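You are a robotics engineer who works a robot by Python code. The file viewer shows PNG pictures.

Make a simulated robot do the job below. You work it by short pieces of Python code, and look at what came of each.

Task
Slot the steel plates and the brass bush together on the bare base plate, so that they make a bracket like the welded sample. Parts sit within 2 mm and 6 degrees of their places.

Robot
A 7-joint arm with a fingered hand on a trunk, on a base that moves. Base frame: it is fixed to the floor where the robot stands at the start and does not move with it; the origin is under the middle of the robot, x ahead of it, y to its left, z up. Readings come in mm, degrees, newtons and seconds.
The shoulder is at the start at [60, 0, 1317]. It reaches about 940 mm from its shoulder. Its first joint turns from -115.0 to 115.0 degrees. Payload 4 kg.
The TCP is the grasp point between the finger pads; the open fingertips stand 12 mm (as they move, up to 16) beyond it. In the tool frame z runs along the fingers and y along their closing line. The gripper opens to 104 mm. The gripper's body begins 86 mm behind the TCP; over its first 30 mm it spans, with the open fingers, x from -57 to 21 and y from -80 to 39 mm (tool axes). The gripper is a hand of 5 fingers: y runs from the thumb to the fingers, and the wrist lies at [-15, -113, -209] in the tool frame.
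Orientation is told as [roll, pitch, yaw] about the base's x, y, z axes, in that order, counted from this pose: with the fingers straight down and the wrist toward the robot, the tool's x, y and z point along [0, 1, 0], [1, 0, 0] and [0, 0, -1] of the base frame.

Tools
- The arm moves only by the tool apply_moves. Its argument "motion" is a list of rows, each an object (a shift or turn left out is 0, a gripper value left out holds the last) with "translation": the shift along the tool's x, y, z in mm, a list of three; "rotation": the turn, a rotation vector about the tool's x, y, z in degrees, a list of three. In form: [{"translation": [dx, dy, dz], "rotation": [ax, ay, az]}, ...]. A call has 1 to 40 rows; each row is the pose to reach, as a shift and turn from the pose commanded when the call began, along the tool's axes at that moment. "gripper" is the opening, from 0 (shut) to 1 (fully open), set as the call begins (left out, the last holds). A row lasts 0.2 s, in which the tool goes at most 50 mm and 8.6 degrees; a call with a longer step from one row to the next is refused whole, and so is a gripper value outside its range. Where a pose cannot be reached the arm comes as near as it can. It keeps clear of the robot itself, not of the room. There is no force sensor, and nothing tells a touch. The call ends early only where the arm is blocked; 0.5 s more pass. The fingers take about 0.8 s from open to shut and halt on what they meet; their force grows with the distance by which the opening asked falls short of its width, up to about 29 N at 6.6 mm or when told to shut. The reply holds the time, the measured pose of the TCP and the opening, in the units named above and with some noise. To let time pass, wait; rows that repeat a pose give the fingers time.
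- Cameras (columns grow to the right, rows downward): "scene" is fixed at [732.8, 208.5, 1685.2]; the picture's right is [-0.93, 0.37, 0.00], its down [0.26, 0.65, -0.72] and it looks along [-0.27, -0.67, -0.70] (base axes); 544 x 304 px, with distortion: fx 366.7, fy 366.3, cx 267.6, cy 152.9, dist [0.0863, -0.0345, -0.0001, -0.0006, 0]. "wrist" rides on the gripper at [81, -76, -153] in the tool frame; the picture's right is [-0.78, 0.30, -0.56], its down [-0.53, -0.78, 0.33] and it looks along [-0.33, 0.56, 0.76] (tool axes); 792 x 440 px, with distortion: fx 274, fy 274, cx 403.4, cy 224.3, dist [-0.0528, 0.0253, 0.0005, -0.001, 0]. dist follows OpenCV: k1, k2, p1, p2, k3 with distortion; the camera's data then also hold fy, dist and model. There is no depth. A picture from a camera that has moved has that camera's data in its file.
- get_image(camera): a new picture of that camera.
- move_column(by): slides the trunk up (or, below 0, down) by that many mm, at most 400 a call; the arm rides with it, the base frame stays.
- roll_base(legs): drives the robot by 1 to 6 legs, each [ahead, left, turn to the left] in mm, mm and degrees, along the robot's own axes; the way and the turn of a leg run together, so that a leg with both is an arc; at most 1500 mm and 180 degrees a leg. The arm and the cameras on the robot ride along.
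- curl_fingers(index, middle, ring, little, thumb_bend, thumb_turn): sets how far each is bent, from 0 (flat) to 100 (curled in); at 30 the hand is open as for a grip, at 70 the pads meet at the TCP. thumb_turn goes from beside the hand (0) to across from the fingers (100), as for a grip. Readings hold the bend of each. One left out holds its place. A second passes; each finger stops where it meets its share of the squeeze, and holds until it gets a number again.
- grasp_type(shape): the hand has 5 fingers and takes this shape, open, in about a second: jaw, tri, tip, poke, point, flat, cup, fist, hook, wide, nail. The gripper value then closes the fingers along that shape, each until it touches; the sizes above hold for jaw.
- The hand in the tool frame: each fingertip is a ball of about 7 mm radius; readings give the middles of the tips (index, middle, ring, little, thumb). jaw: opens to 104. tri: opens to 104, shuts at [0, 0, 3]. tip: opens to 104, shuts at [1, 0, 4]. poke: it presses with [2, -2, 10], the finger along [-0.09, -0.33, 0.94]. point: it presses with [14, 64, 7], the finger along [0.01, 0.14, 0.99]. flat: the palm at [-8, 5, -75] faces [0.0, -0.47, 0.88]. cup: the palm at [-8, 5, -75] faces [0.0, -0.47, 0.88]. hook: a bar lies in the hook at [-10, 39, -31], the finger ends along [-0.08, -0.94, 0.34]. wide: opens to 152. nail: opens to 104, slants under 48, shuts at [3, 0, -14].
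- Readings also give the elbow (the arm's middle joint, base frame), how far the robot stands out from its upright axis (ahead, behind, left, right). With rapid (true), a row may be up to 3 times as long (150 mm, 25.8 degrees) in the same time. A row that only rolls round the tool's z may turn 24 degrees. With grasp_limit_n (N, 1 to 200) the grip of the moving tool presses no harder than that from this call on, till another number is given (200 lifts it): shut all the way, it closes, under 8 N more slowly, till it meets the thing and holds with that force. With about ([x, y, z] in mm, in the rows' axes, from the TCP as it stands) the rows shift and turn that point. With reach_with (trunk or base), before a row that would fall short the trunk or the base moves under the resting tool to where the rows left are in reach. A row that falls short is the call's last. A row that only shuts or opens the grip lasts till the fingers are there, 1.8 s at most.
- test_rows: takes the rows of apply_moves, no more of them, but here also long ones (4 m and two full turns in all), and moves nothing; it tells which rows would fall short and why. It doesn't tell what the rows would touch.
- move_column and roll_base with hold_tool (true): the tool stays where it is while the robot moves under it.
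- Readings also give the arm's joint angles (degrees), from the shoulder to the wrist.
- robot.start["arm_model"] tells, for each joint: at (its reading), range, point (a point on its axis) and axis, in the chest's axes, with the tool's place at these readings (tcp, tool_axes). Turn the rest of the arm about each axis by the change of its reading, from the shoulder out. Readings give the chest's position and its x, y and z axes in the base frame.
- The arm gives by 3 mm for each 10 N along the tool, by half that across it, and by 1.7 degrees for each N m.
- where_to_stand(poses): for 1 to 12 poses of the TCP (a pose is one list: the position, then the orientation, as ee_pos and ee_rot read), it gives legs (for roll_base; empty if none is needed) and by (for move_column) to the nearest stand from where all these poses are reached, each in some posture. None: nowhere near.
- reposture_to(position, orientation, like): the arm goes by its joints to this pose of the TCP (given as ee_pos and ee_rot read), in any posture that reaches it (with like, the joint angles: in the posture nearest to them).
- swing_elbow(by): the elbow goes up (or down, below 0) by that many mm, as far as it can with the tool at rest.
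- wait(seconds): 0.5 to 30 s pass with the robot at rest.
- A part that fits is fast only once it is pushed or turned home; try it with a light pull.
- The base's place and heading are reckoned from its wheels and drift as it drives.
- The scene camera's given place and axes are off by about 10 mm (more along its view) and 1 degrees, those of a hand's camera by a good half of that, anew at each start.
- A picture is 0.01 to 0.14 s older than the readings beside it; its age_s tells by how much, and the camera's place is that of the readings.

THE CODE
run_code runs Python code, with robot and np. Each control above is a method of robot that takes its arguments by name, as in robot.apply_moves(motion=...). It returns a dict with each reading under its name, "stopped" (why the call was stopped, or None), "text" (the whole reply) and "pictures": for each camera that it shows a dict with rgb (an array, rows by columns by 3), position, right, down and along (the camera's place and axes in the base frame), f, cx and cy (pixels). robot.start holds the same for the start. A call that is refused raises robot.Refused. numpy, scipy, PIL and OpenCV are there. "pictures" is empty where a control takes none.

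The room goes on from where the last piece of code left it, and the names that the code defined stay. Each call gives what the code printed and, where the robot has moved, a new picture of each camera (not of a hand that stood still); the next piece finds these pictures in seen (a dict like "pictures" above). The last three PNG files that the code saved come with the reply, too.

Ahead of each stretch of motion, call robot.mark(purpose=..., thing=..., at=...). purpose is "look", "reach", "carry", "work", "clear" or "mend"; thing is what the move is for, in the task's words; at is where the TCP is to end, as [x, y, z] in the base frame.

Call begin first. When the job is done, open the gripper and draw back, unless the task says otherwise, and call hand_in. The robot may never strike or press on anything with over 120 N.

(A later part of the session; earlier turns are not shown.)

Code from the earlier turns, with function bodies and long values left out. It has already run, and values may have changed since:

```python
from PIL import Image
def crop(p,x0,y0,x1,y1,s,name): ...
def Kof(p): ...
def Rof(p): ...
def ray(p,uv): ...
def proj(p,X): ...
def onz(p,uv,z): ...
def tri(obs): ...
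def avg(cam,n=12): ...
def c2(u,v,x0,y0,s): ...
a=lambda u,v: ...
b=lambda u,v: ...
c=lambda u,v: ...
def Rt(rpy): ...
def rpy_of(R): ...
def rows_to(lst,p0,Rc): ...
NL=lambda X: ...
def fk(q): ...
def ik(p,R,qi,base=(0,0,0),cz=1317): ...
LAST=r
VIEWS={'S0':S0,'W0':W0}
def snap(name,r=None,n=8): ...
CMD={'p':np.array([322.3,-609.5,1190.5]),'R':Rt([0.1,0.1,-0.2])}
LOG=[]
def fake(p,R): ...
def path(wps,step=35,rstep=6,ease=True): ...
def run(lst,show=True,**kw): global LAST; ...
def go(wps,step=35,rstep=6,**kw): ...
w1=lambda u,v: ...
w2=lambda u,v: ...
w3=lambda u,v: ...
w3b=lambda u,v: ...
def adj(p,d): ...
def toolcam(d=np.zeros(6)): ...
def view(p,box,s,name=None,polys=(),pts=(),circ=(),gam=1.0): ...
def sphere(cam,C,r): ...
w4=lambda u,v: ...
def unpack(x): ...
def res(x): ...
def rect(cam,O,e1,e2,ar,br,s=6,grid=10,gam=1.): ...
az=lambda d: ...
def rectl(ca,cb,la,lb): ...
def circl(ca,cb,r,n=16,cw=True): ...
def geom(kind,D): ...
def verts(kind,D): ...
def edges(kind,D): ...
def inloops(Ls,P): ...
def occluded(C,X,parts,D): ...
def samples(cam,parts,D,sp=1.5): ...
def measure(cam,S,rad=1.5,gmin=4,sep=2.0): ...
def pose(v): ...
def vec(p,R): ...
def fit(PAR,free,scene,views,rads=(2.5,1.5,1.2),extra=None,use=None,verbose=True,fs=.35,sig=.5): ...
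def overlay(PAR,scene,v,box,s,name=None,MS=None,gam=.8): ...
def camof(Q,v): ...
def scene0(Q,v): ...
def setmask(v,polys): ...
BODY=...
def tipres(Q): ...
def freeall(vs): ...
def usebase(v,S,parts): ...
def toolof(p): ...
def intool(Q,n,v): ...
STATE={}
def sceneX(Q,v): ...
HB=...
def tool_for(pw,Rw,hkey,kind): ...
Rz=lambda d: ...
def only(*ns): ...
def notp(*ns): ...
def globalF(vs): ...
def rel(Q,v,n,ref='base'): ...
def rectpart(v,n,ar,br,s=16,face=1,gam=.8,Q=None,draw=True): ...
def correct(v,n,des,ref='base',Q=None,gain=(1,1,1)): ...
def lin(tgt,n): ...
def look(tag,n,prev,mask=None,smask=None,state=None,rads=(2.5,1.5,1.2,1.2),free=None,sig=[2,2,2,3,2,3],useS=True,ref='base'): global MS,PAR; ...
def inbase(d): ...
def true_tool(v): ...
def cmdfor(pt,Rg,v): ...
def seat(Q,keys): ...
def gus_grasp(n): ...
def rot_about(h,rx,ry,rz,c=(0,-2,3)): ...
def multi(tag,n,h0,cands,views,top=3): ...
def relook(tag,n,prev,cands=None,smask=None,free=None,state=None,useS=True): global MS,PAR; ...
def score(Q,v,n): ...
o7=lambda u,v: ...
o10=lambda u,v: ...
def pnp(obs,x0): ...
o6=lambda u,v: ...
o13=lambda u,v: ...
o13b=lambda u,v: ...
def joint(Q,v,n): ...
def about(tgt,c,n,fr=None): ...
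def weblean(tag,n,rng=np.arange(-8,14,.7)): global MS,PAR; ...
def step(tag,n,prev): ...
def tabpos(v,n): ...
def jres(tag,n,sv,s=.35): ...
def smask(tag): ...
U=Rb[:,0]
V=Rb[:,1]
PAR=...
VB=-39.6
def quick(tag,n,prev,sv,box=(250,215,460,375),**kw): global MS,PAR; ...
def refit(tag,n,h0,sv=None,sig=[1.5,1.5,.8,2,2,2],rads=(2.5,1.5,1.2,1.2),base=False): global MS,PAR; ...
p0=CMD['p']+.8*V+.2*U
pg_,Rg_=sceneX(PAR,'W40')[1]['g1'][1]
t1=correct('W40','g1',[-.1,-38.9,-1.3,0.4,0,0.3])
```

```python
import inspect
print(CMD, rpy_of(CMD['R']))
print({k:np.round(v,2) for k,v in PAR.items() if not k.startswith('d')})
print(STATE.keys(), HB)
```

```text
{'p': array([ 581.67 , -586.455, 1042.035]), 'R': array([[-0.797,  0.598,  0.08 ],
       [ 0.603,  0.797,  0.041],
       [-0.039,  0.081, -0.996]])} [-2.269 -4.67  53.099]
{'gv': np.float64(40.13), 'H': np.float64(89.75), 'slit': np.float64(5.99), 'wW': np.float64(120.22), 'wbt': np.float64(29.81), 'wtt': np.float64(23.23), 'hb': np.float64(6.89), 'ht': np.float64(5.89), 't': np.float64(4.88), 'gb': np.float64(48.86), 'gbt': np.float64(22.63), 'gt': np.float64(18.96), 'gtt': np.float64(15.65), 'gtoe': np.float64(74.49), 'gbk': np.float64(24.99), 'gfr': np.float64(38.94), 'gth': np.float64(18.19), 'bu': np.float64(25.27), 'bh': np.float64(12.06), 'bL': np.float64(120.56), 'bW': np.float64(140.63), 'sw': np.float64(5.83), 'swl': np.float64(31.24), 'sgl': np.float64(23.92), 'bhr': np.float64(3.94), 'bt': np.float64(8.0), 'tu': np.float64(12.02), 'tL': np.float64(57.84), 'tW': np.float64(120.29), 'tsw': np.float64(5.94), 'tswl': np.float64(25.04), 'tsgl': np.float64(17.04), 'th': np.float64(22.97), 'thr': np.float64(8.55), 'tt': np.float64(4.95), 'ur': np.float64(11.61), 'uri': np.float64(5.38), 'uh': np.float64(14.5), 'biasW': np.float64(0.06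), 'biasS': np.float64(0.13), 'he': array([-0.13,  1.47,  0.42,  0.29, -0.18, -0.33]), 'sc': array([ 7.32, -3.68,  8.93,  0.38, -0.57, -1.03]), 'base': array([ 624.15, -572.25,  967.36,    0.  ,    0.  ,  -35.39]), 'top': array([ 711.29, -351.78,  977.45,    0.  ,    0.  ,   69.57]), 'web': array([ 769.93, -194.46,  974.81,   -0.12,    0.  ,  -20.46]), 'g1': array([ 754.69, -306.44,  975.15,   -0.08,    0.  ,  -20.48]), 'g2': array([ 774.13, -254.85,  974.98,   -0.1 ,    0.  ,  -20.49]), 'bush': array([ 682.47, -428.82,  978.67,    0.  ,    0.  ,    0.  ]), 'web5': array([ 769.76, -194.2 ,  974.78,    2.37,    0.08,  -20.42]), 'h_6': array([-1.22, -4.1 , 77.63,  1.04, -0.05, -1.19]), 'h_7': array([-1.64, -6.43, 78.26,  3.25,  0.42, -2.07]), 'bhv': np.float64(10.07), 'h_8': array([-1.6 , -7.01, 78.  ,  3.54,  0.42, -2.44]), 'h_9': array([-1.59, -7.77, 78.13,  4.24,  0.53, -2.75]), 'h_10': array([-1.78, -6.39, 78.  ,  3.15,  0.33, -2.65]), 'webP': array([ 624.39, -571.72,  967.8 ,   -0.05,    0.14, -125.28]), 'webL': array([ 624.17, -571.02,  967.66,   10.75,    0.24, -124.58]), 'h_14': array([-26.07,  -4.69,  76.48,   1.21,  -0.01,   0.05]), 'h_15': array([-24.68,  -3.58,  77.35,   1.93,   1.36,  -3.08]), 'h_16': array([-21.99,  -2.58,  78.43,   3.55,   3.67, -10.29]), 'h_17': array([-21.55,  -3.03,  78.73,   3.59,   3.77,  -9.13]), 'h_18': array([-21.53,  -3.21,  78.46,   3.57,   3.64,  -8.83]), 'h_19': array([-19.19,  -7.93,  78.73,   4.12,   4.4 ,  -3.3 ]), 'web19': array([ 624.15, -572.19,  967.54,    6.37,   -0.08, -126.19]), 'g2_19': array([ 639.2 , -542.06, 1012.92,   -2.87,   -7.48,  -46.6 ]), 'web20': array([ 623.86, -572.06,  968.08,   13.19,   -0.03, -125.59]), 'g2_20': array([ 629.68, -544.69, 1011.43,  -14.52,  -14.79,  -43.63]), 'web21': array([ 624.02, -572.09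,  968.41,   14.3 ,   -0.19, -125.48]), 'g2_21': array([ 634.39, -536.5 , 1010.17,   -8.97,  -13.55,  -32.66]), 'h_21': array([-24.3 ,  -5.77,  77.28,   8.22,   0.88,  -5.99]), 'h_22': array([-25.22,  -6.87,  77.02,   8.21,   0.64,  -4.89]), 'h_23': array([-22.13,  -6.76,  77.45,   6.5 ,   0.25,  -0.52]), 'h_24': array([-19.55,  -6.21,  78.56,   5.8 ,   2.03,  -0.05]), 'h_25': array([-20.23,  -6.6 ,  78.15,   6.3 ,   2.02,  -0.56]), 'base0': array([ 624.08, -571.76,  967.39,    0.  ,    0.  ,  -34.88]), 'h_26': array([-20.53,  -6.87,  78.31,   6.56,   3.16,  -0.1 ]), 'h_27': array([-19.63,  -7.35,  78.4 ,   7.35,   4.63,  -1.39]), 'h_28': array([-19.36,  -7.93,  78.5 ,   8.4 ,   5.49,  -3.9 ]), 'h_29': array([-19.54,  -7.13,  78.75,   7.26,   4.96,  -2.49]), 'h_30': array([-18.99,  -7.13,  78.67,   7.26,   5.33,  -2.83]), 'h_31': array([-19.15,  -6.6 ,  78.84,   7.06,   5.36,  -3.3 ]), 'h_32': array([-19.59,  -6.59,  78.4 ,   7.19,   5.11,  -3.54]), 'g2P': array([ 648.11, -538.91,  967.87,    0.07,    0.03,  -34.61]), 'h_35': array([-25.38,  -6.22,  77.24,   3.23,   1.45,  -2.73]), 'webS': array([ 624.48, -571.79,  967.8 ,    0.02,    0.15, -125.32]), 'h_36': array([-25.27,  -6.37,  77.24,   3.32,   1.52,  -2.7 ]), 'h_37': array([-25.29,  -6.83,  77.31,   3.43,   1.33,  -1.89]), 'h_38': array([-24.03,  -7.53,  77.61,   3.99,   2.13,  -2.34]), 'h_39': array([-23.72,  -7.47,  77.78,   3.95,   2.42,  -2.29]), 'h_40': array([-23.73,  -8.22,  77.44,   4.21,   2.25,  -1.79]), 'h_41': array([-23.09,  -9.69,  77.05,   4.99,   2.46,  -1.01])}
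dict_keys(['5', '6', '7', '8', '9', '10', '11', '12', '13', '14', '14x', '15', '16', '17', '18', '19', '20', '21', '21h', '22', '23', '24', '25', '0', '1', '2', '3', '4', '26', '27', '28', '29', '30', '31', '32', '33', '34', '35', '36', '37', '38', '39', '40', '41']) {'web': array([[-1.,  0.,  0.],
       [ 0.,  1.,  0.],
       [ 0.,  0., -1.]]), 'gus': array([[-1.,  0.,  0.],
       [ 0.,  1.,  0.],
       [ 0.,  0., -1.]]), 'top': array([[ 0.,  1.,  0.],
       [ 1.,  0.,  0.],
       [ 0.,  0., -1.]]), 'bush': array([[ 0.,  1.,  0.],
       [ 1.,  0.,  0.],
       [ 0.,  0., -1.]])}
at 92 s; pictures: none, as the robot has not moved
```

```python
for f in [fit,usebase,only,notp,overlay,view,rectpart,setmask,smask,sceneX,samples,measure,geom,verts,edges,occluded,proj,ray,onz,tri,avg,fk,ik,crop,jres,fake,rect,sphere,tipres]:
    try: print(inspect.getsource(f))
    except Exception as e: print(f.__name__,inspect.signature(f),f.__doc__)
print(LAST['text'])
for i in range(len(LOG)):
    p,R,r=LOG[i];print(i,r['clock'],p.round(1),rpy_of(R).round(1),r['gripper_width'],np.round(r['joints']) if 'joints' in r else '')
```

```text
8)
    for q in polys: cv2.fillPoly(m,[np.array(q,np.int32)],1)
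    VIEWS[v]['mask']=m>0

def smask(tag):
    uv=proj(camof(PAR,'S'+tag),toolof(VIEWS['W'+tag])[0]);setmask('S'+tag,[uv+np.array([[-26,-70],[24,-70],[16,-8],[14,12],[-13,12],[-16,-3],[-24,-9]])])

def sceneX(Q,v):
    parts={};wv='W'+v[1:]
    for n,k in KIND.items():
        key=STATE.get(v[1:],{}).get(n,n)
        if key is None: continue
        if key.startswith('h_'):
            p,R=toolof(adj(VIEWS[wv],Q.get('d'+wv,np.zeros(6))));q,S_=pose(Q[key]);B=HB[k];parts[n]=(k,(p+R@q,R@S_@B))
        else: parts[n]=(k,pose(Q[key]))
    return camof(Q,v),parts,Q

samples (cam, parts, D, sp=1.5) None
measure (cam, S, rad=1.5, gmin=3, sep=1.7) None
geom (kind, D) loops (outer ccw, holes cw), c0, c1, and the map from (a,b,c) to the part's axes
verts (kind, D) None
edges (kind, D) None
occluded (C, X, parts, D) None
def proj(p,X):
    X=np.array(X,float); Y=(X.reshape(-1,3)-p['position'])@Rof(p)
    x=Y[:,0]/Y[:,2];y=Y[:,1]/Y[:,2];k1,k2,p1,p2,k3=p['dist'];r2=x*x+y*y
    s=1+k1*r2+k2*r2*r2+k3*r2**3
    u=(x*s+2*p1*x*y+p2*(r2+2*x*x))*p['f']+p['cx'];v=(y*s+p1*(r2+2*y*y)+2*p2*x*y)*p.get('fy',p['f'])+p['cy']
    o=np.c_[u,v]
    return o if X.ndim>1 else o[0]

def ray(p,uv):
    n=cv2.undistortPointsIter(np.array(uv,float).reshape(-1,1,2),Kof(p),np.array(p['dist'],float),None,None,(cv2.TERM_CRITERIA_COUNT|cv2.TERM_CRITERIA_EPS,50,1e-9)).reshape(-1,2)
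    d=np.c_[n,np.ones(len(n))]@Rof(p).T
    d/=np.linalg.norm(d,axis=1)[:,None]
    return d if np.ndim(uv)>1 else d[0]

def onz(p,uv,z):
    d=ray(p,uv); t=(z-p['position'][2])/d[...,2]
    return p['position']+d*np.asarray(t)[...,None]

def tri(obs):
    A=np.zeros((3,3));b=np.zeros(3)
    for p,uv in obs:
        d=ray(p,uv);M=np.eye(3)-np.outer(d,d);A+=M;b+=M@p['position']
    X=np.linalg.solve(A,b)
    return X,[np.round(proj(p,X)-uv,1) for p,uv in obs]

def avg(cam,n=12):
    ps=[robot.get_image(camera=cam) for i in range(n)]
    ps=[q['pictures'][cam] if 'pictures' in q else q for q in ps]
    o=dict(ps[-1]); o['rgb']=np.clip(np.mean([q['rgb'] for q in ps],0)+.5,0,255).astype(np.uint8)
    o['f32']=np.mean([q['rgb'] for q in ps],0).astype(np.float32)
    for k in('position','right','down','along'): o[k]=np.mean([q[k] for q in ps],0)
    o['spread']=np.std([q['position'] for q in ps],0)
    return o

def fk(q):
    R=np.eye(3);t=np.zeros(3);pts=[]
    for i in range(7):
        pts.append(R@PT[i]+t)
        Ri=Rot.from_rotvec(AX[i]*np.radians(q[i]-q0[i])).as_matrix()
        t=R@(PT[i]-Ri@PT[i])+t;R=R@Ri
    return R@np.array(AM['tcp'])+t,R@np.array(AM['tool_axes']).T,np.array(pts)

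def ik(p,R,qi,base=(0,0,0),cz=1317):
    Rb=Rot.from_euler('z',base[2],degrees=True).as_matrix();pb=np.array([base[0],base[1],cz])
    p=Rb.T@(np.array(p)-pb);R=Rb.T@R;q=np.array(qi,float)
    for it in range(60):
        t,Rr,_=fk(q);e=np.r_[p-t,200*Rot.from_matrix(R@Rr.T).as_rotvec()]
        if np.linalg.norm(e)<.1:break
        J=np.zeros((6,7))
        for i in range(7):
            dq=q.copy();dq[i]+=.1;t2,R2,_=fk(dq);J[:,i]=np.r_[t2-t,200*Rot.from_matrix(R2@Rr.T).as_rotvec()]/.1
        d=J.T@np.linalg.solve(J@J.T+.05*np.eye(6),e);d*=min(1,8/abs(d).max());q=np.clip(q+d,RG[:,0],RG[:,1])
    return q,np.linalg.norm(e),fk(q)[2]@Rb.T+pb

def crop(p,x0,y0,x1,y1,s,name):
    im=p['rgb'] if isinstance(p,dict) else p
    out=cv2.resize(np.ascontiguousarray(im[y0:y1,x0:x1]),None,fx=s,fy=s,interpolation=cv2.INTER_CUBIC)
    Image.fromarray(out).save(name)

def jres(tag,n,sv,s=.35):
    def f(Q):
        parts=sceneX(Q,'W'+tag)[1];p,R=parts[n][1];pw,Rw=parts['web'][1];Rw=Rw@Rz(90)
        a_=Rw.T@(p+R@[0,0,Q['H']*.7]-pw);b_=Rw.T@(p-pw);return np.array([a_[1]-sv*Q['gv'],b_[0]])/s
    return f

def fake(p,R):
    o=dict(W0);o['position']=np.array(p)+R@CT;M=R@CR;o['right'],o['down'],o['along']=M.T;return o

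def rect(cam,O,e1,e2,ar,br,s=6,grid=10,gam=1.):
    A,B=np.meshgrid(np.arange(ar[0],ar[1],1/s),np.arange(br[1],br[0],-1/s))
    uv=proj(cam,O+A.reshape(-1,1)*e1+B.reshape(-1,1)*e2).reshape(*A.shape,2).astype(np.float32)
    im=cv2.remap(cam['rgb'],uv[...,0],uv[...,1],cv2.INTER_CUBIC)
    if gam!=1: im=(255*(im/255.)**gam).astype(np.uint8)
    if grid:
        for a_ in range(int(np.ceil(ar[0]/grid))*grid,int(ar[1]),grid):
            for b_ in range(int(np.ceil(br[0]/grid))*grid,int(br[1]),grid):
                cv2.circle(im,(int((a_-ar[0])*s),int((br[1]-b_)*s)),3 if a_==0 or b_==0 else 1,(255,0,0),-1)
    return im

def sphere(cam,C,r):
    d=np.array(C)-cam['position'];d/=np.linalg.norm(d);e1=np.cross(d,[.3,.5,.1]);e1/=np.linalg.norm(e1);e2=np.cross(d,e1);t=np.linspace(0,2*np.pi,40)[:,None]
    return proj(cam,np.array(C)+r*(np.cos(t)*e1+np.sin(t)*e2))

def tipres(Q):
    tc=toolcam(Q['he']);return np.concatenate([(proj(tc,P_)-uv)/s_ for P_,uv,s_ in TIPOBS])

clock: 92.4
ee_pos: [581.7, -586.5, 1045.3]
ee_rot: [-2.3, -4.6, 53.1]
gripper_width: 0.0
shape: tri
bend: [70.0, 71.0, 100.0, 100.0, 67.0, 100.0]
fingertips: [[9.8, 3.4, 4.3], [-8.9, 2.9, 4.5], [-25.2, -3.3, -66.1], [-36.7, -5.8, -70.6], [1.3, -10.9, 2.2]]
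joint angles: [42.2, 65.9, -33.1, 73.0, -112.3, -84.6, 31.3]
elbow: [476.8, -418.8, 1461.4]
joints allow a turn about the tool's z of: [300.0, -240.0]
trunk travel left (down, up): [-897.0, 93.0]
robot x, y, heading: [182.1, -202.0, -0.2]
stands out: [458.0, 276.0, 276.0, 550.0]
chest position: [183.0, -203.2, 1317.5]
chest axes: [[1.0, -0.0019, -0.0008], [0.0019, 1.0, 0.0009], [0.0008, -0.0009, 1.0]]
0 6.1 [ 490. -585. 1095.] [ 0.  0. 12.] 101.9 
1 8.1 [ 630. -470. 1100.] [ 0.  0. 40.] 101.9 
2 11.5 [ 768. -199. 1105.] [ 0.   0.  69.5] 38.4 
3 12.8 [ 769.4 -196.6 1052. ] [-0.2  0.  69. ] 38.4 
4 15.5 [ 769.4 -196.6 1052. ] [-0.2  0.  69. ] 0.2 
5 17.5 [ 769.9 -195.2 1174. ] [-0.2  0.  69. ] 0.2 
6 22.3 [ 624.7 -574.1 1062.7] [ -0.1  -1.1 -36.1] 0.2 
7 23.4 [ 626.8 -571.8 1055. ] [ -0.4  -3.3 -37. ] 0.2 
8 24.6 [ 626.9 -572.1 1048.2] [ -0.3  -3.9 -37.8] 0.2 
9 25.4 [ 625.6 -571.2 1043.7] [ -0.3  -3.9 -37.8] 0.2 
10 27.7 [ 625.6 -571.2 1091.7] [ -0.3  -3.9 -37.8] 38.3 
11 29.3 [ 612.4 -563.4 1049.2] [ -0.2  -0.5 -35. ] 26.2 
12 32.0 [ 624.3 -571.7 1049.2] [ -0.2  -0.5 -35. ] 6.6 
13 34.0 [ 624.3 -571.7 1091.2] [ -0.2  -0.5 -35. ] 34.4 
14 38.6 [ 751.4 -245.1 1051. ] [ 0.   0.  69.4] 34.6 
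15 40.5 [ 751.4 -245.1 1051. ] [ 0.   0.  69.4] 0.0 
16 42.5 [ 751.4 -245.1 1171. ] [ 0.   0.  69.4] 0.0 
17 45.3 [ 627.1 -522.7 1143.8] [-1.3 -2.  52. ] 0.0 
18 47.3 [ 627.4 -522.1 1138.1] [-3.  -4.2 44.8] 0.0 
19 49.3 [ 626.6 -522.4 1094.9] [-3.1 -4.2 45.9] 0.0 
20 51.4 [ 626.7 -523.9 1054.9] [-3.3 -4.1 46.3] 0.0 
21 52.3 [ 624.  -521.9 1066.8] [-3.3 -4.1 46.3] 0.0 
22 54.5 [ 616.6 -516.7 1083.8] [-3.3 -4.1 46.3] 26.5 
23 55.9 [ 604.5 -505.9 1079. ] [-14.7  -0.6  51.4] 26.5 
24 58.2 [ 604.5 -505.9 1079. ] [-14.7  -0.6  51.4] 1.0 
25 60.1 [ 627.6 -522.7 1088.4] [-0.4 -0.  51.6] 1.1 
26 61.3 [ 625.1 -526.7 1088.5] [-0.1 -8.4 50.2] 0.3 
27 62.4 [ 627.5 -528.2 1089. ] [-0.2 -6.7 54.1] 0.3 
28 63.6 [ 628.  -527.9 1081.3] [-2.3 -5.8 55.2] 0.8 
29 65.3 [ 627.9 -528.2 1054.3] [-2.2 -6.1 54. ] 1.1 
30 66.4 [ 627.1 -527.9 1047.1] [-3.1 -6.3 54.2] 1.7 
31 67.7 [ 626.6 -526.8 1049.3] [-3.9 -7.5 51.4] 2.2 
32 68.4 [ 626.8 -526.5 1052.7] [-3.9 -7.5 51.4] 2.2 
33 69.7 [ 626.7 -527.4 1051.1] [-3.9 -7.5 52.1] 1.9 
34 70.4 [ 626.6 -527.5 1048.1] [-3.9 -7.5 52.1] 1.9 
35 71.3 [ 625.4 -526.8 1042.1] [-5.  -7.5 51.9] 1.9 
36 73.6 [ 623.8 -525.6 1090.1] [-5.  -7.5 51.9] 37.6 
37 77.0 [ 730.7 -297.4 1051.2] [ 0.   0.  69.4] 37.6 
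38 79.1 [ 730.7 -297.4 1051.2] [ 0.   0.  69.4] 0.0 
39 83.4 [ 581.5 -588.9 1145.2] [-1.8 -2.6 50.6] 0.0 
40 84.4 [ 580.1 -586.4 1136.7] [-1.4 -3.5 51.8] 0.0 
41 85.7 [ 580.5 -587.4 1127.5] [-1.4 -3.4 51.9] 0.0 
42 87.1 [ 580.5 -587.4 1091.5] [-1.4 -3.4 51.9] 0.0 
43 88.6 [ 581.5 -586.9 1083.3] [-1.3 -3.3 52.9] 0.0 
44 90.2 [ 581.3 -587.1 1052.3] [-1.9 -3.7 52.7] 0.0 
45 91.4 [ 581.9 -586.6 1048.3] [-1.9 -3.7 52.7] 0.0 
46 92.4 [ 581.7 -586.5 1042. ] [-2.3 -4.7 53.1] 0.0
at 92 s; pictures: none, as the robot has not moved
```

```python
PAR['g1P']=vec(*sceneX(PAR,'W41')[1]['g1'][1])
p0=CMD['p'].copy();R0=CMD['R'];Z=np.array([0,0,1.])
robot.mark(purpose="clear",thing="second gusset plate",at=(p0+48*Z-2*U).round(1).tolist())
run([(p0+1.5*Z,R0),(p0+8*Z-1*U,R0),(p0+25*Z-2*U,R0),(p0+48*Z-2*U,R0)],gripper=0.36)
w,s=snap('42');PAR['dW42']=np.zeros(6);STATE['42']={'web':'webP','g2':'g2P','g1':'g1P'}
VIEWS['W42']['mask']=VIEWS['W4']['mask'];smask('42')
PAR,MS=fit(PAR,{'dW42':(np.zeros(6),[.8,.8,.8,.12,.12,.12])},sceneX,['W42'],rads=(2.5,1.5,1.2),use=usebase,verbose=False)
overlay(PAR,sceneX,'W42',(230,180,470,360),5,'a.png',MS)
print(PAR['dW42'].round(2))
```

```text
4 rows; stopped None | cmd [ 580.  -585.3 1090. ] [0. 0. 0.] | meas [581.4, -587.5, 1091.2] [-2.4, -4.5, 53.3] | w 39.1 [55.0, 56.0, 96.0, 97.0, 54.0, 100.0]
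[ 0.13 -0.03 -1.38 -0.07 -0.05  0.  ]
at 94 s; pictures: scene, wrist, a.png
```

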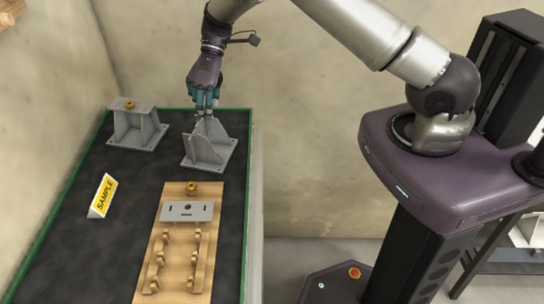

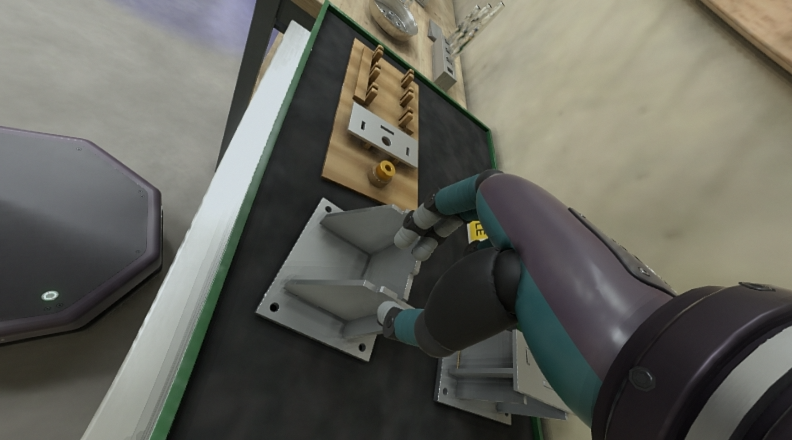

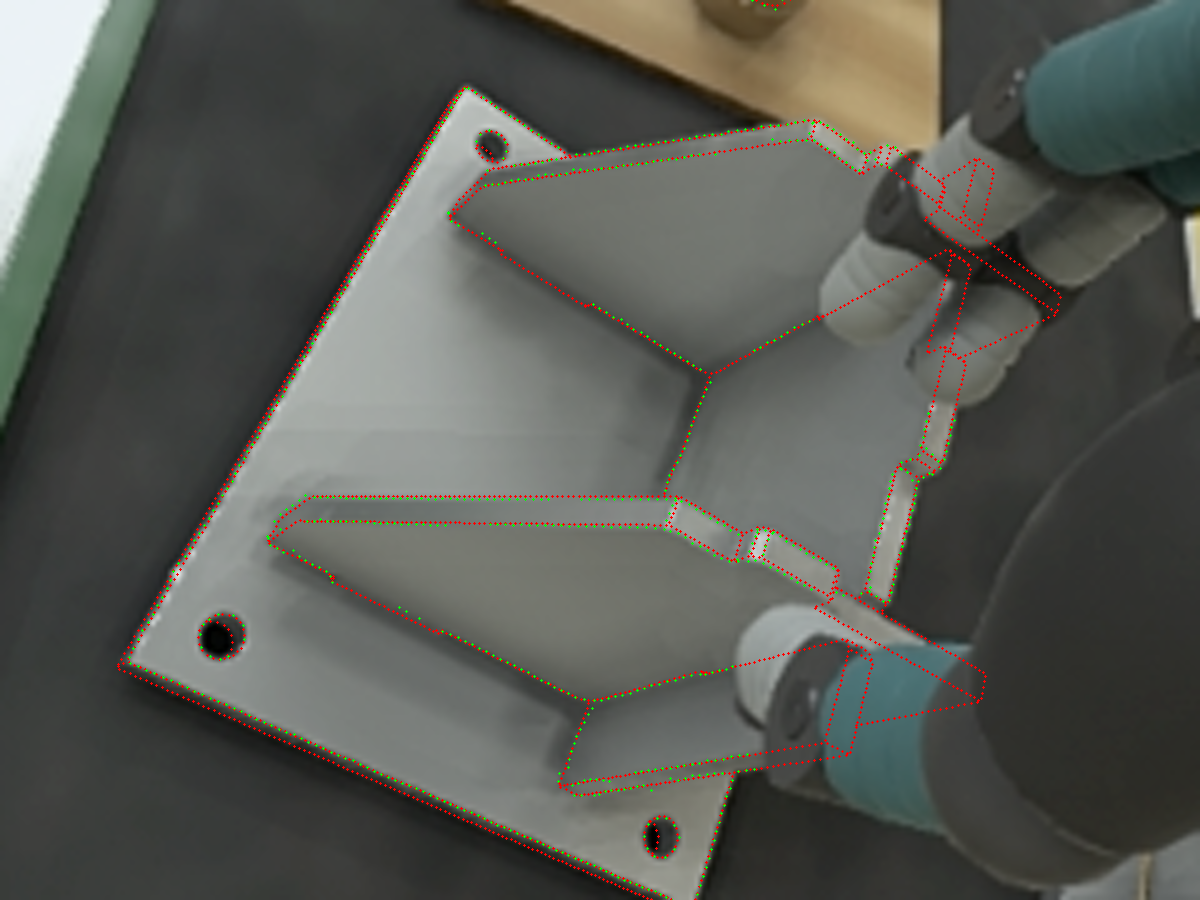

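```python
R0=np.array([[0,1,0],[1,0,0],[0,0,-1.]])
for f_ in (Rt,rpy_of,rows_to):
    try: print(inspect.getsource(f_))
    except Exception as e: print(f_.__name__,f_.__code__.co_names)
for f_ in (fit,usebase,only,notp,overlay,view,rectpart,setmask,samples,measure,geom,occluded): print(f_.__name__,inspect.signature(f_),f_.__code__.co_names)
print(rpy_of(CMD['R']))
Fq={'webP':(None,[.3,.3,.05,.5,.1,.4]),'g1P':(None,[.3,.3,.1,.7,.3,.6]),'g2P':(None,[.3,.3,.1,.7,.3,.6]),'base':(None,[.5,.5,.05,0,0,.5]),'dW42':(np.zeros(6),[.8,.8,.8,.12,.12,.12])}
PAR,MS=fit(PAR,Fq,sceneX,['W42','S42'],rads=(2,1.5,1.2,1.2),use=usebase,verbose=False)
for n in('web','g1','g2'): print(n,rel(PAR,'W42',n).round(2))
print(PAR['base'].round(2),PAR['dW42'].round(2))
def toptabs(v):
    parts=sceneX(PAR,v)[1];pb_,Rb_=parts['base'][1];o={}
    for n,l in(('g2',[-PAR['gt'],0,PAR['H']+3]),('g1',[-PAR['gt'],0,PAR['H']+3]),('web',[0,0,PAR['H']+3])):
        p,R=parts[n][1];o[n]=(Rb_.T@(p+R@l-pb_)).round(2)
    return o
print(toptabs('W42'))
overlay(PAR,sceneX,'W42',(310,190,440,330),8,'a.png',MS)
overlay(PAR,sceneX,'S42',(170,105,250,185),12,'b.png',MS)
overlay(PAR,sceneX,'W42',(330,90,440,200),9,'c.png',MS)
```

```text
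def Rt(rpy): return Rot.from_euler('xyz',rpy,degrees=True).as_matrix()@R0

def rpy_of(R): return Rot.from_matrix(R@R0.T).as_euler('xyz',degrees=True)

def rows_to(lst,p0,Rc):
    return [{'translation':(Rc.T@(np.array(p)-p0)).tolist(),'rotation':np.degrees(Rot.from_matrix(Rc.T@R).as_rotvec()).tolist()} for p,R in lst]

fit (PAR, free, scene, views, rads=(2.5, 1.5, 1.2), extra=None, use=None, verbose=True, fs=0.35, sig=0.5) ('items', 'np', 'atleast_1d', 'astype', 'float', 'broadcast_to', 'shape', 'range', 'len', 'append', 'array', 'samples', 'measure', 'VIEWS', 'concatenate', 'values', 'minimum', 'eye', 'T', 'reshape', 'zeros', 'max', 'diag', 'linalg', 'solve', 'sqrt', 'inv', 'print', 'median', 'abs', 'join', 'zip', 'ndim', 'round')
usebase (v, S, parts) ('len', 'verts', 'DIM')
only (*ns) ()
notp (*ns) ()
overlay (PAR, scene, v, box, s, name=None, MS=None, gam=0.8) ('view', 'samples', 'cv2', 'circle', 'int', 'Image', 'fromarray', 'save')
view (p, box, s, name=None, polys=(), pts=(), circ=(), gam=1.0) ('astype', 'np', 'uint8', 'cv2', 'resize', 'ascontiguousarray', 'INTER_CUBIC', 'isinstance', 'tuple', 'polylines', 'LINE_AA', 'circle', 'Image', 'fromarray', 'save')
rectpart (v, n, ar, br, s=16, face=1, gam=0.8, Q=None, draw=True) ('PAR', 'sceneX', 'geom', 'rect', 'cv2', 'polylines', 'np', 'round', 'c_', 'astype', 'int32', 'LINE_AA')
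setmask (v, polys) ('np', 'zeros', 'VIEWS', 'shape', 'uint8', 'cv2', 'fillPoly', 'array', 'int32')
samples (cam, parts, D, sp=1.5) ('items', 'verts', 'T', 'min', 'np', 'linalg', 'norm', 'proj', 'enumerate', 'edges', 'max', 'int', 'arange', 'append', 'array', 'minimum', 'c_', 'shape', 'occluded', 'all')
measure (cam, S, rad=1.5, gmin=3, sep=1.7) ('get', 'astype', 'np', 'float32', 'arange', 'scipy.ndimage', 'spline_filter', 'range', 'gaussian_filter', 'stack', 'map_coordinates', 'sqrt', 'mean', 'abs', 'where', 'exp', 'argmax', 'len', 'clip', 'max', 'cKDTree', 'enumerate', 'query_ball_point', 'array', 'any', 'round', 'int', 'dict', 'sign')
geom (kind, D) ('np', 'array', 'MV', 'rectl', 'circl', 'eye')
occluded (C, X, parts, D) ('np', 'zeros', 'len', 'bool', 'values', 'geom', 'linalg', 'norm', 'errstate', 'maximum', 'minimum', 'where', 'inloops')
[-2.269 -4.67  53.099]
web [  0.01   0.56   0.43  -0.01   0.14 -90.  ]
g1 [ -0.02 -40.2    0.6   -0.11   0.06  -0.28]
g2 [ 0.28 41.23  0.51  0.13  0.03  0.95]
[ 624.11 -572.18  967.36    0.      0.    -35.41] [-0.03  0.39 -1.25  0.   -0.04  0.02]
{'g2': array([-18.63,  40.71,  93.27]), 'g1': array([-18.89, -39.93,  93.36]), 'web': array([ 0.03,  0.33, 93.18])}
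at 94 s; pictures: a.png, b.png, c.png
```

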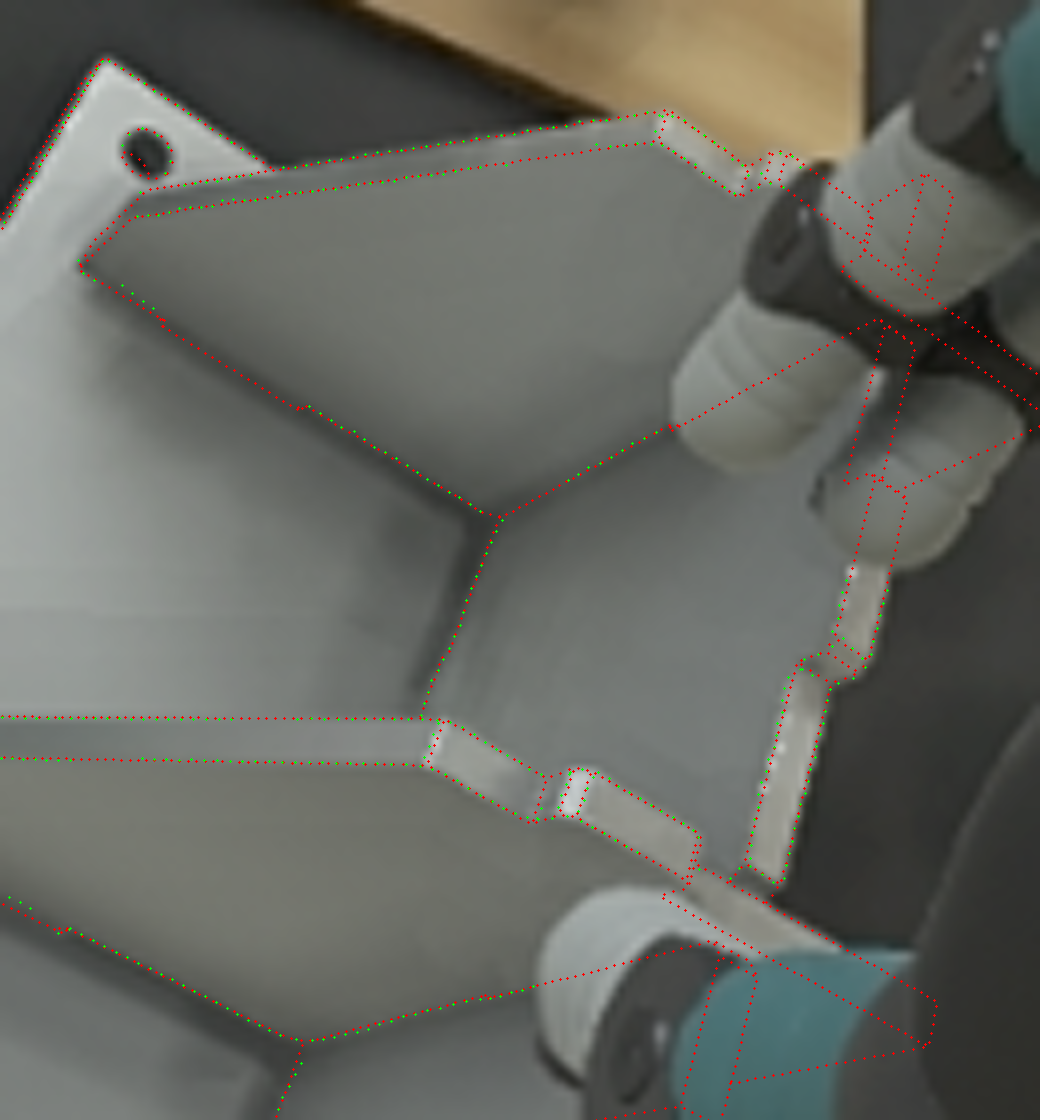

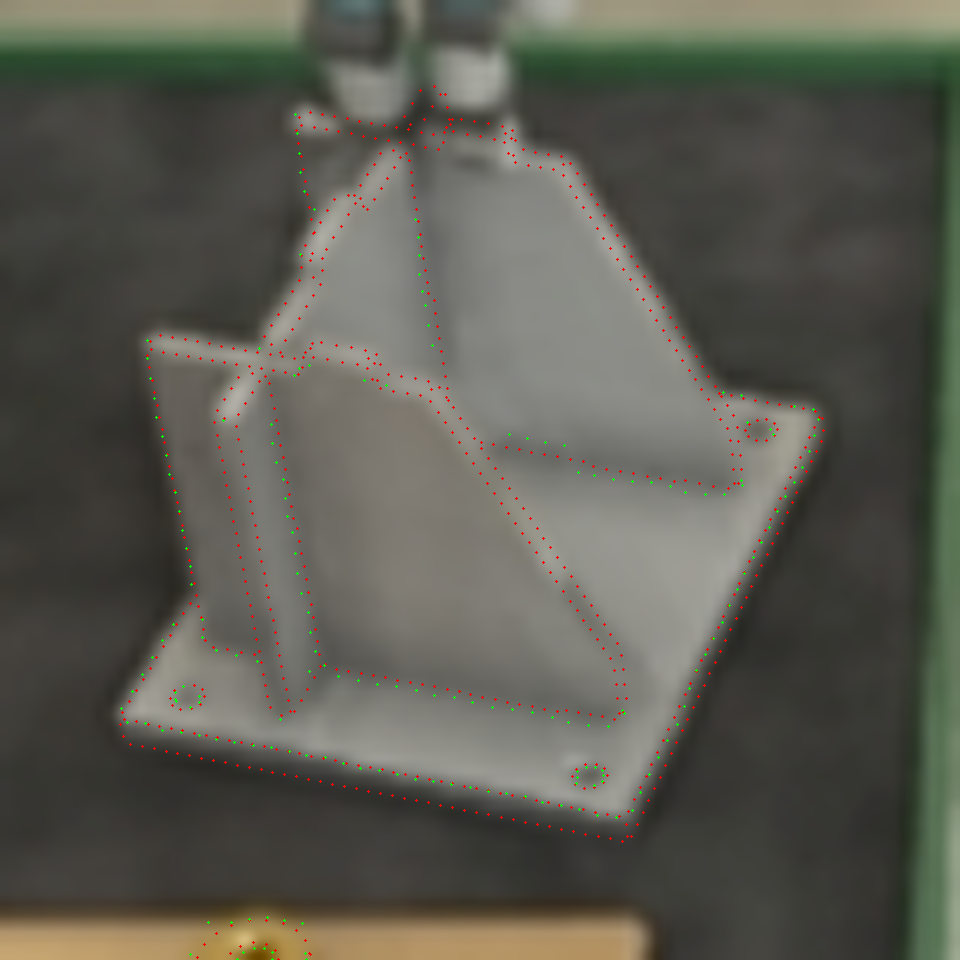

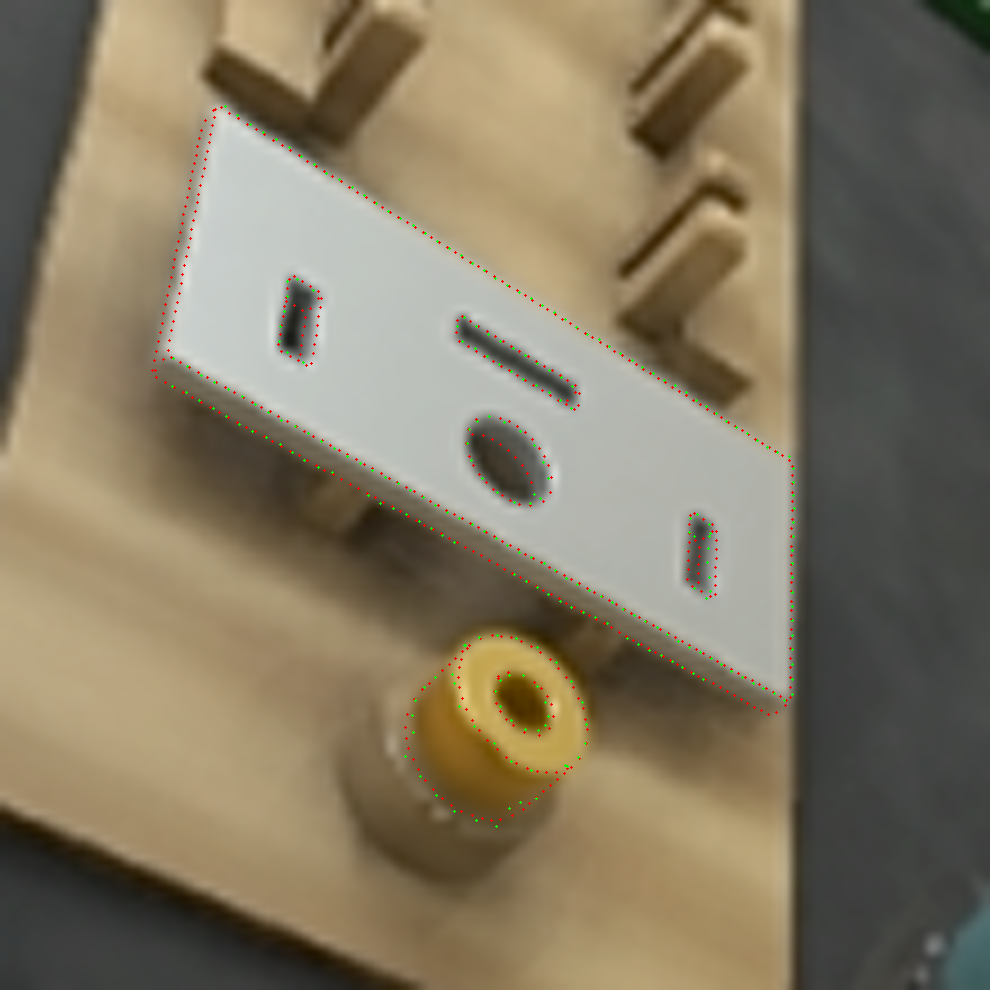

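```python
pb,Rb=pose(PAR['base']);U=Rb[:,0];V=Rb[:,1]
pt,Rtp=pose(PAR['top']);ctop=pt+Rtp@[-PAR['tu'],0,0]
ims=[]
for v in('W2','W42','W33','W13'):
    cam=camof(PAR,v);O=ctop.copy();O[2]=965
    im=rect(cam,O,-Rtp[:,1],Rtp[:,0],(-75,75),(-90,70),s=4,gam=.8);ims.append(im)
Image.fromarray(np.vstack([np.hstack(ims[:2]),np.hstack(ims[2:])])).save('a.png')
print(ctop)
for i in (0,2,11,14,22,36):
    print(LOG[i][2]['gripper_width'],LOG[i][2]['fingertips'],LOG[i][2]['bend'])
print(LAST['fingertips'])
for v in VIEWS:
    if v[0]=='W': print(v,toolof(VIEWS[v])[0].round(0),end='; ')
```

```text
[ 707.098 -363.049  977.452]
101.9 [[8.3, 58.3, 3.6], [-9.2, 59.0, 4.3], [-24.7, -7.4, -54.8], [-36.1, -7.9, -62.1], [0.0, -60.3, 1.5]] [31.0, 30.0, 95.0, 96.0, 30.0, 97.0]
38.4 [[8.3, 25.4, 3.7], [-7.8, 25.8, 3.5], [-24.7, -7.4, -54.8], [-36.1, -7.9, -62.1], [0.1, -26.7, 3.5]] [56.0, 56.0, 95.0, 96.0, 55.0, 100.0]
26.2 [[9.7, 20.4, 3.0], [-9.2, 21.5, 3.4], [-25.0, -6.7, -55.8], [-35.8, -7.9, -62.0], [-0.3, -21.5, 3.3]] [60.0, 60.0, 95.0, 96.0, 60.0, 100.0]
34.6 [[9.2, 25.4, 4.3], [-9.1, 25.0, 3.9], [-25.3, -6.8, -54.9], [-35.8, -7.9, -62.0], [-1.2, -26.8, 2.7]] [55.0, 56.0, 95.0, 96.0, 57.0, 100.0]
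26.5 [[8.2, 20.0, 4.2], [-8.2, 19.8, 4.0], [-25.2, -5.9, -54.0], [-35.9, -9.2, -61.7], [0.3, -20.8, 3.4]] [60.0, 60.0, 94.0, 96.0, 60.0, 100.0]
37.6 [[9.3, 25.5, 3.9], [-8.3, 26.0, 3.7], [-24.9, -7.3, -56.3], [-35.6, -9.0, -62.1], [-1.2, -26.7, 2.6]] [55.0, 56.0, 95.0, 96.0, 55.0, 100.0]
[[8.6, 25.5, 4.1], [-9.4, 25.8, 4.2], [-26.0, -6.8, -57.0], [-37.1, -8.2, -63.5], [-0.7, -26.8, 3.8]]
W0 [ 142. -407. 1190.]; W1 [ 322. -610. 1191.]; W2 [ 489. -584. 1097.]; W3 [ 628. -469. 1101.]; W4 [ 767. -197. 1107.]; W5 [ 769. -194. 1053.]; W6 [ 769. -195. 1176.]; W7 [ 624. -573. 1064.]; W8 [ 627. -571. 1056.]; W9 [ 628. -573. 1048.]; W10 [ 627. -571. 1046.]; W11 [ 626. -571. 1092.]; W12 [ 625. -572. 1050.]; W13 [ 624. -574. 1091.]; W14 [ 751. -243. 1051.]; W14x [ 769. -195. 1176.]; W15 [ 751. -243. 1173.]; W16 [ 625. -523. 1146.]; W17 [ 627. -522. 1138.]; W18 [ 626. -522. 1095.]; W19 [ 625. -520. 1066.]; W20 [ 616. -515. 1085.]; W21 [ 605. -507. 1079.]; W21h [ 605. -507. 1079.]; W22 [ 628. -522. 1089.]; W23 [ 626. -526. 1087.]; W24 [ 628. -528. 1090.]; W25 [ 628. -527. 1082.]; W26 [ 629. -528. 1055.]; W27 [ 628. -527. 1050.]; W28 [ 627. -526. 1051.]; W29 [ 626. -526. 1053.]; W30 [ 627. -527. 1052.]; W31 [ 625. -526. 1049.]; W32 [ 626. -526. 1045.]; W33 [ 625. -525. 1089.]; W34 [ 730. -296. 1052.]; W35 [ 583. -589. 1146.]; W36 [ 581. -585. 1138.]; W37 [ 581. -587. 1091.]; W38 [ 581. -586. 1084.]; W39 [ 582. -587. 1053.]; W40 [ 581. -586. 1049.]; W41 [ 581. -587. 1045.]; W42 [ 582. -585. 1090.];
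at 94 s; pictures: a.png
```

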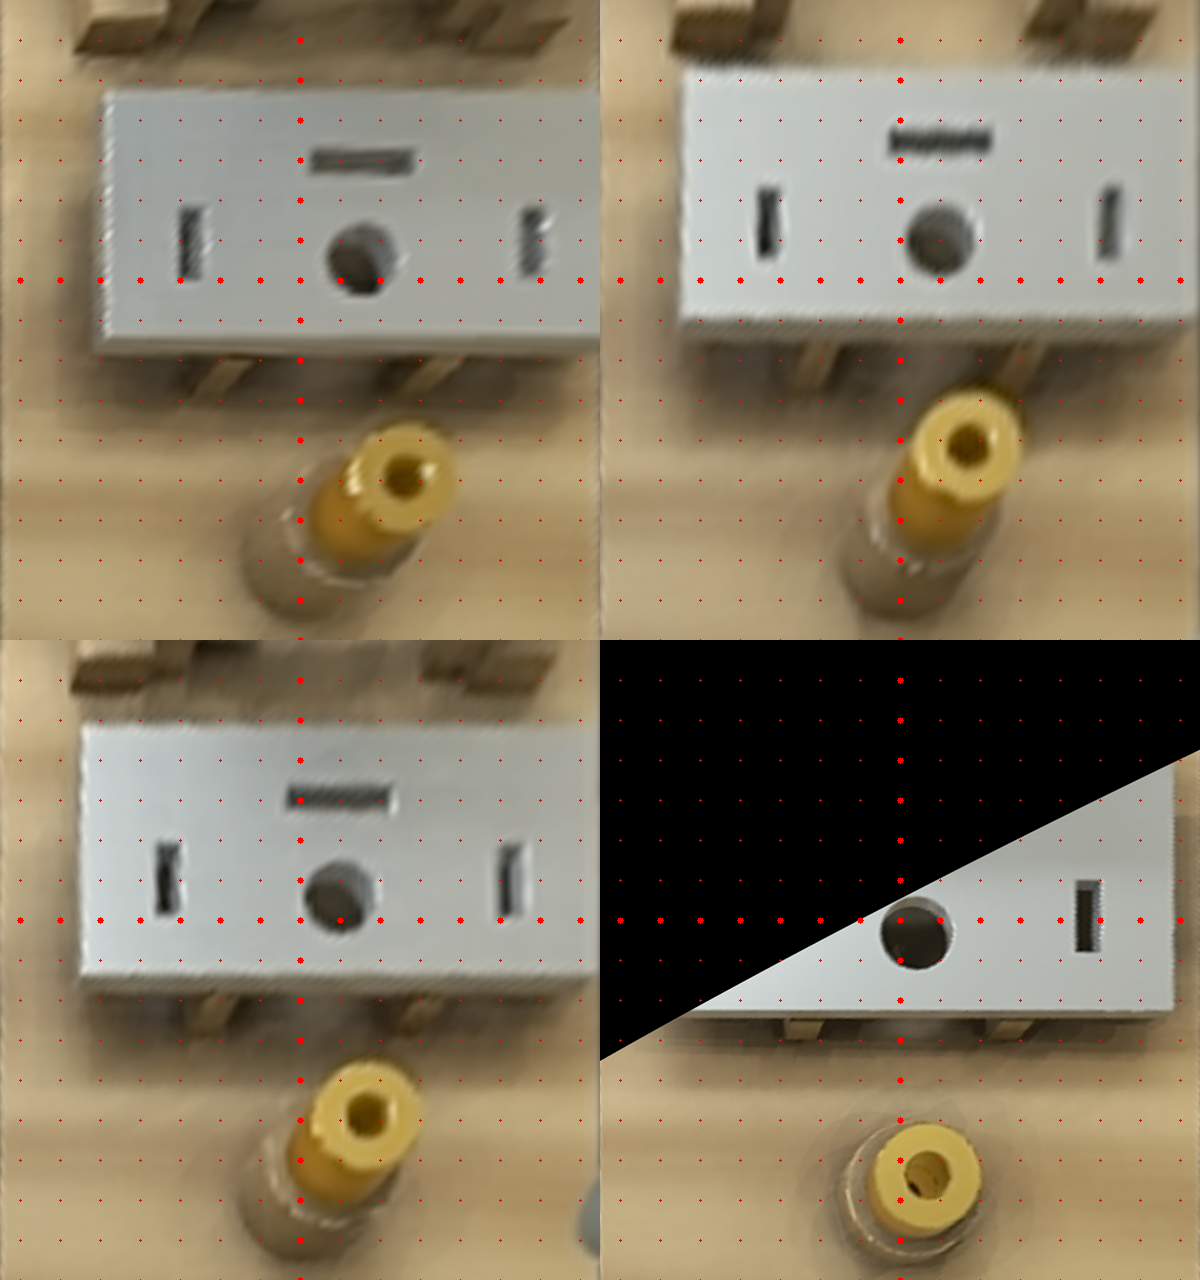

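```python
Rg=Rt([0,0,69.57]);lag=np.array([-0.8,1.6,1.2])
gp=np.r_[ctop[:2],980.5]
hov=gp-lag+[0,0,24]
wps=[(np.array([603,-547,1100.]),Rt([-1.8,-3.6,56.5])),(np.array([672,-426,1078.]),Rt([-.4,-.8,66.5])),(hov+[-1.5,-2.5,30],Rg),(hov,Rg)]
lst=path(wps,step=35)
print(robot.test_rows(motion=rows_to(lst,CMD['p'],CMD['R']))['text'][:300])
robot.mark(purpose="reach",thing="top plate",at=gp.round(1).tolist())
run(lst,gripper=0.65)
w,s=snap('43');PAR['dW43']=np.zeros(6);STATE['43']=dict(STATE['42']);smask('43')
view(VIEWS['W43'],(230,150,560,400),4,'a.png',gam=.8)
print(LAST['fingertips'])
```

```text
every row is in reach
fingertips at the last pose, as now bent (base frame): [[708.0, -337.0, 1001.0], [725.0, -343.0, 1001.0], [729.0, -378.0, 1062.0], [739.0, -385.0, 1068.0], [698.0, -389.0, 1002.0]]
10 rows; stopped None | cmd [ 707.9 -364.6 1003.3] [ 0.   0.  69.6] | meas [705.8, -363.0, 1003.8] [0.1, 0.0, 69.8] | w 66.0 [44.0, 44.0, 95.0, 96.0, 45.0, 99.0]
[[8.4, 41.0, 3.6], [-9.4, 40.8, 3.9], [-25.3, -7.0, -56.2], [-36.2, -8.6, -62.3], [0.2, -42.3, 3.1]]
at 97 s; pictures: scene, wrist, a.png
```

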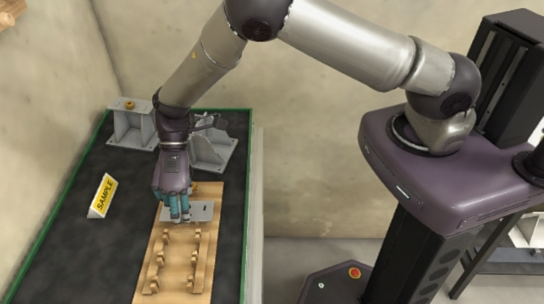

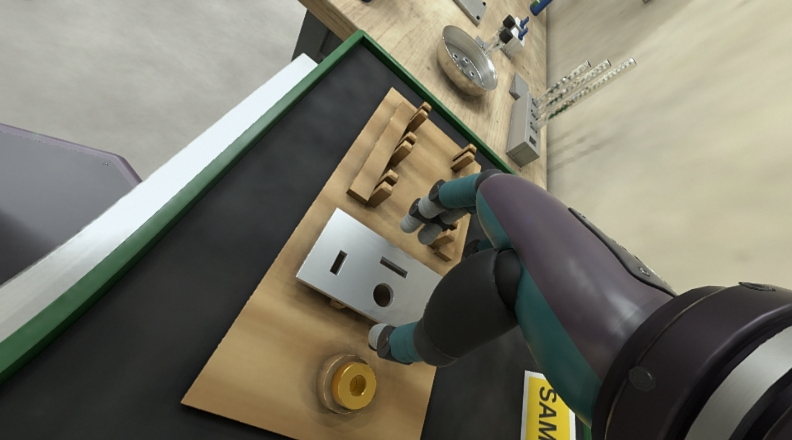

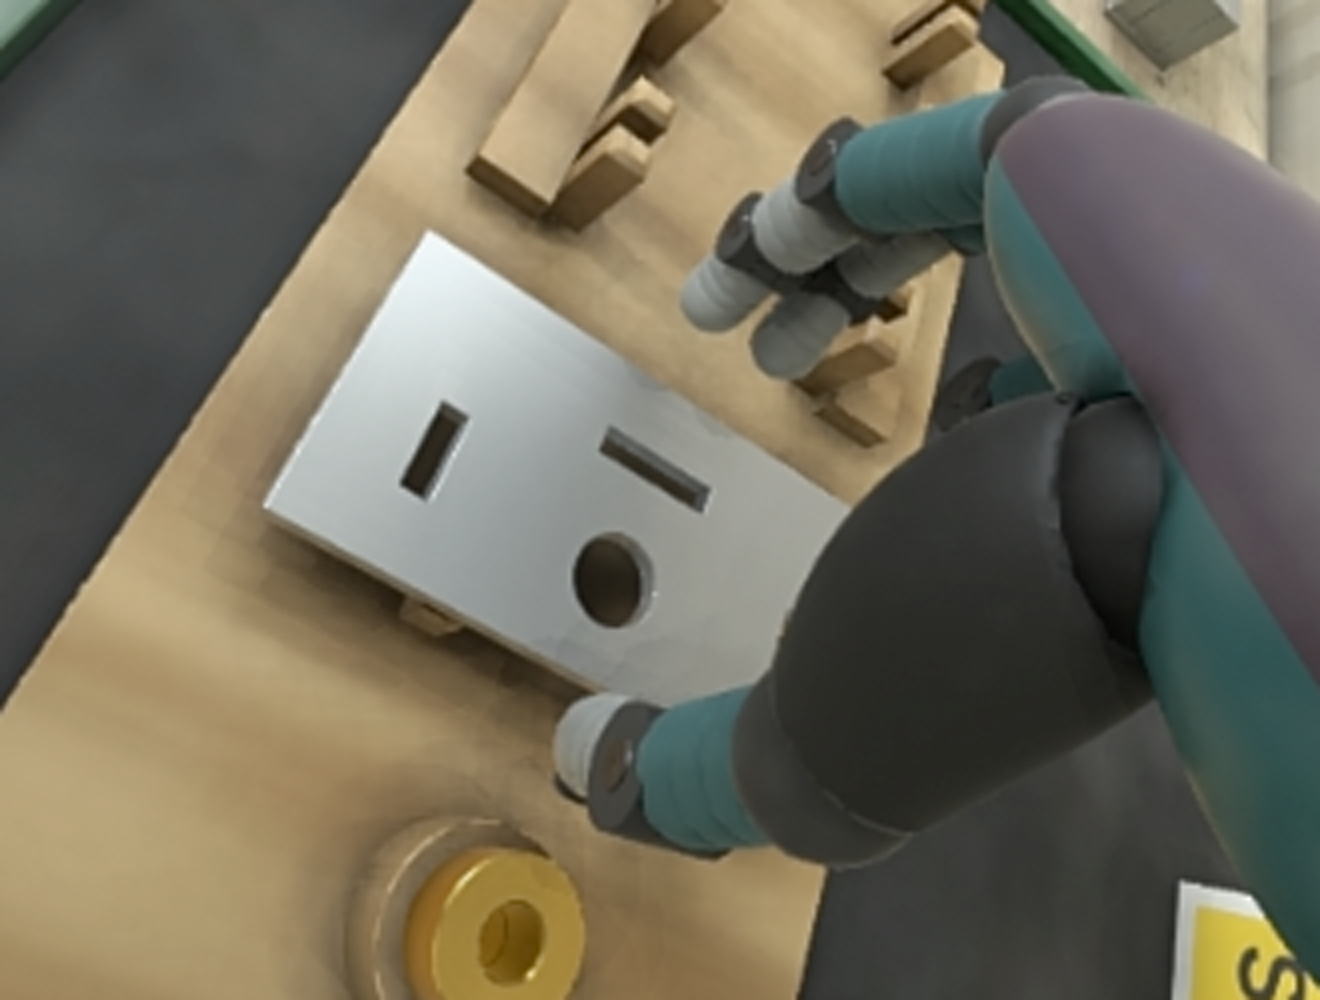

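```python
def m4(pts): return np.array([c2(u,v,230,150,4) for u,v in pts])
M65=[m4([(668,300),(700,230),(740,180),(800,125),(850,108),(970,85),(1040,62),(1320,100),(1320,1000),(1140,720),(1080,720),(900,850),(830,880),(730,870),(620,840),(545,790),(545,720),(590,680),(730,680),(760,660),(780,590),(840,490),(930,430),(930,390),(900,330),(850,350),(790,392),(740,375),(735,340),(690,340)]),BODY] if not isinstance(BODY,list) else None
print(type(BODY),np.shape(BODY) if not isinstance(BODY,list) else len(BODY))
try: print(BODY)
except: pass
```

```text
<class 'list'> 17
[(475, 168), (505, 168), (580, 205), (680, 290), (792, 275), (792, 440), (585, 440), (590, 400), (550, 380), (517, 325), (470, 345), (440, 358), (415, 345), (410, 318), (440, 275), (470, 248), (465, 235)]
at 97 s; pictures: none, as the robot has not moved
```

```python
M65=[m4([(668,300),(700,230),(740,180),(800,125),(850,108),(970,85),(1040,62),(1320,100),(1320,1000),(1140,720),(1080,720),(900,850),(830,880),(730,870),(620,840),(545,790),(545,720),(590,680),(730,680),(760,660),(780,590),(840,490),(930,430),(930,390),(900,330),(850,350),(790,392),(740,375),(735,340),(690,340)]),BODY]
setmask('W43',M65)
PAR,MS=fit(PAR,{'dW43':(np.zeros(6),[.8,.8,.8,.12,.12,.12])},sceneX,['W43'],rads=(2.5,1.5,1.2),use=only('top','bush'),verbose=True)
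print(true_tool('W43')[0].round(2),rpy_of(true_tool('W43')[1]).round(2),(true_tool('W43')[0]-CMD['p']).round(2))
overlay(PAR,sceneX,'W43',(285,195,455,420),6,'a.png',MS)
view(VIEWS['W43'],(305,340,395,425),12,'b.png',gam=.8)
```

```text
W43 500 med 0.12; 

dW43 [-0.16  0.3   0.63  0.07  0.14  0.01] [0.28 0.31 0.12 0.08 0.08 0.05]
[ 706.6  -362.63 1003.19] [ 0.06 -0.1  69.65] [-1.3   2.01 -0.11]
at 97 s; pictures: a.png, b.png
```

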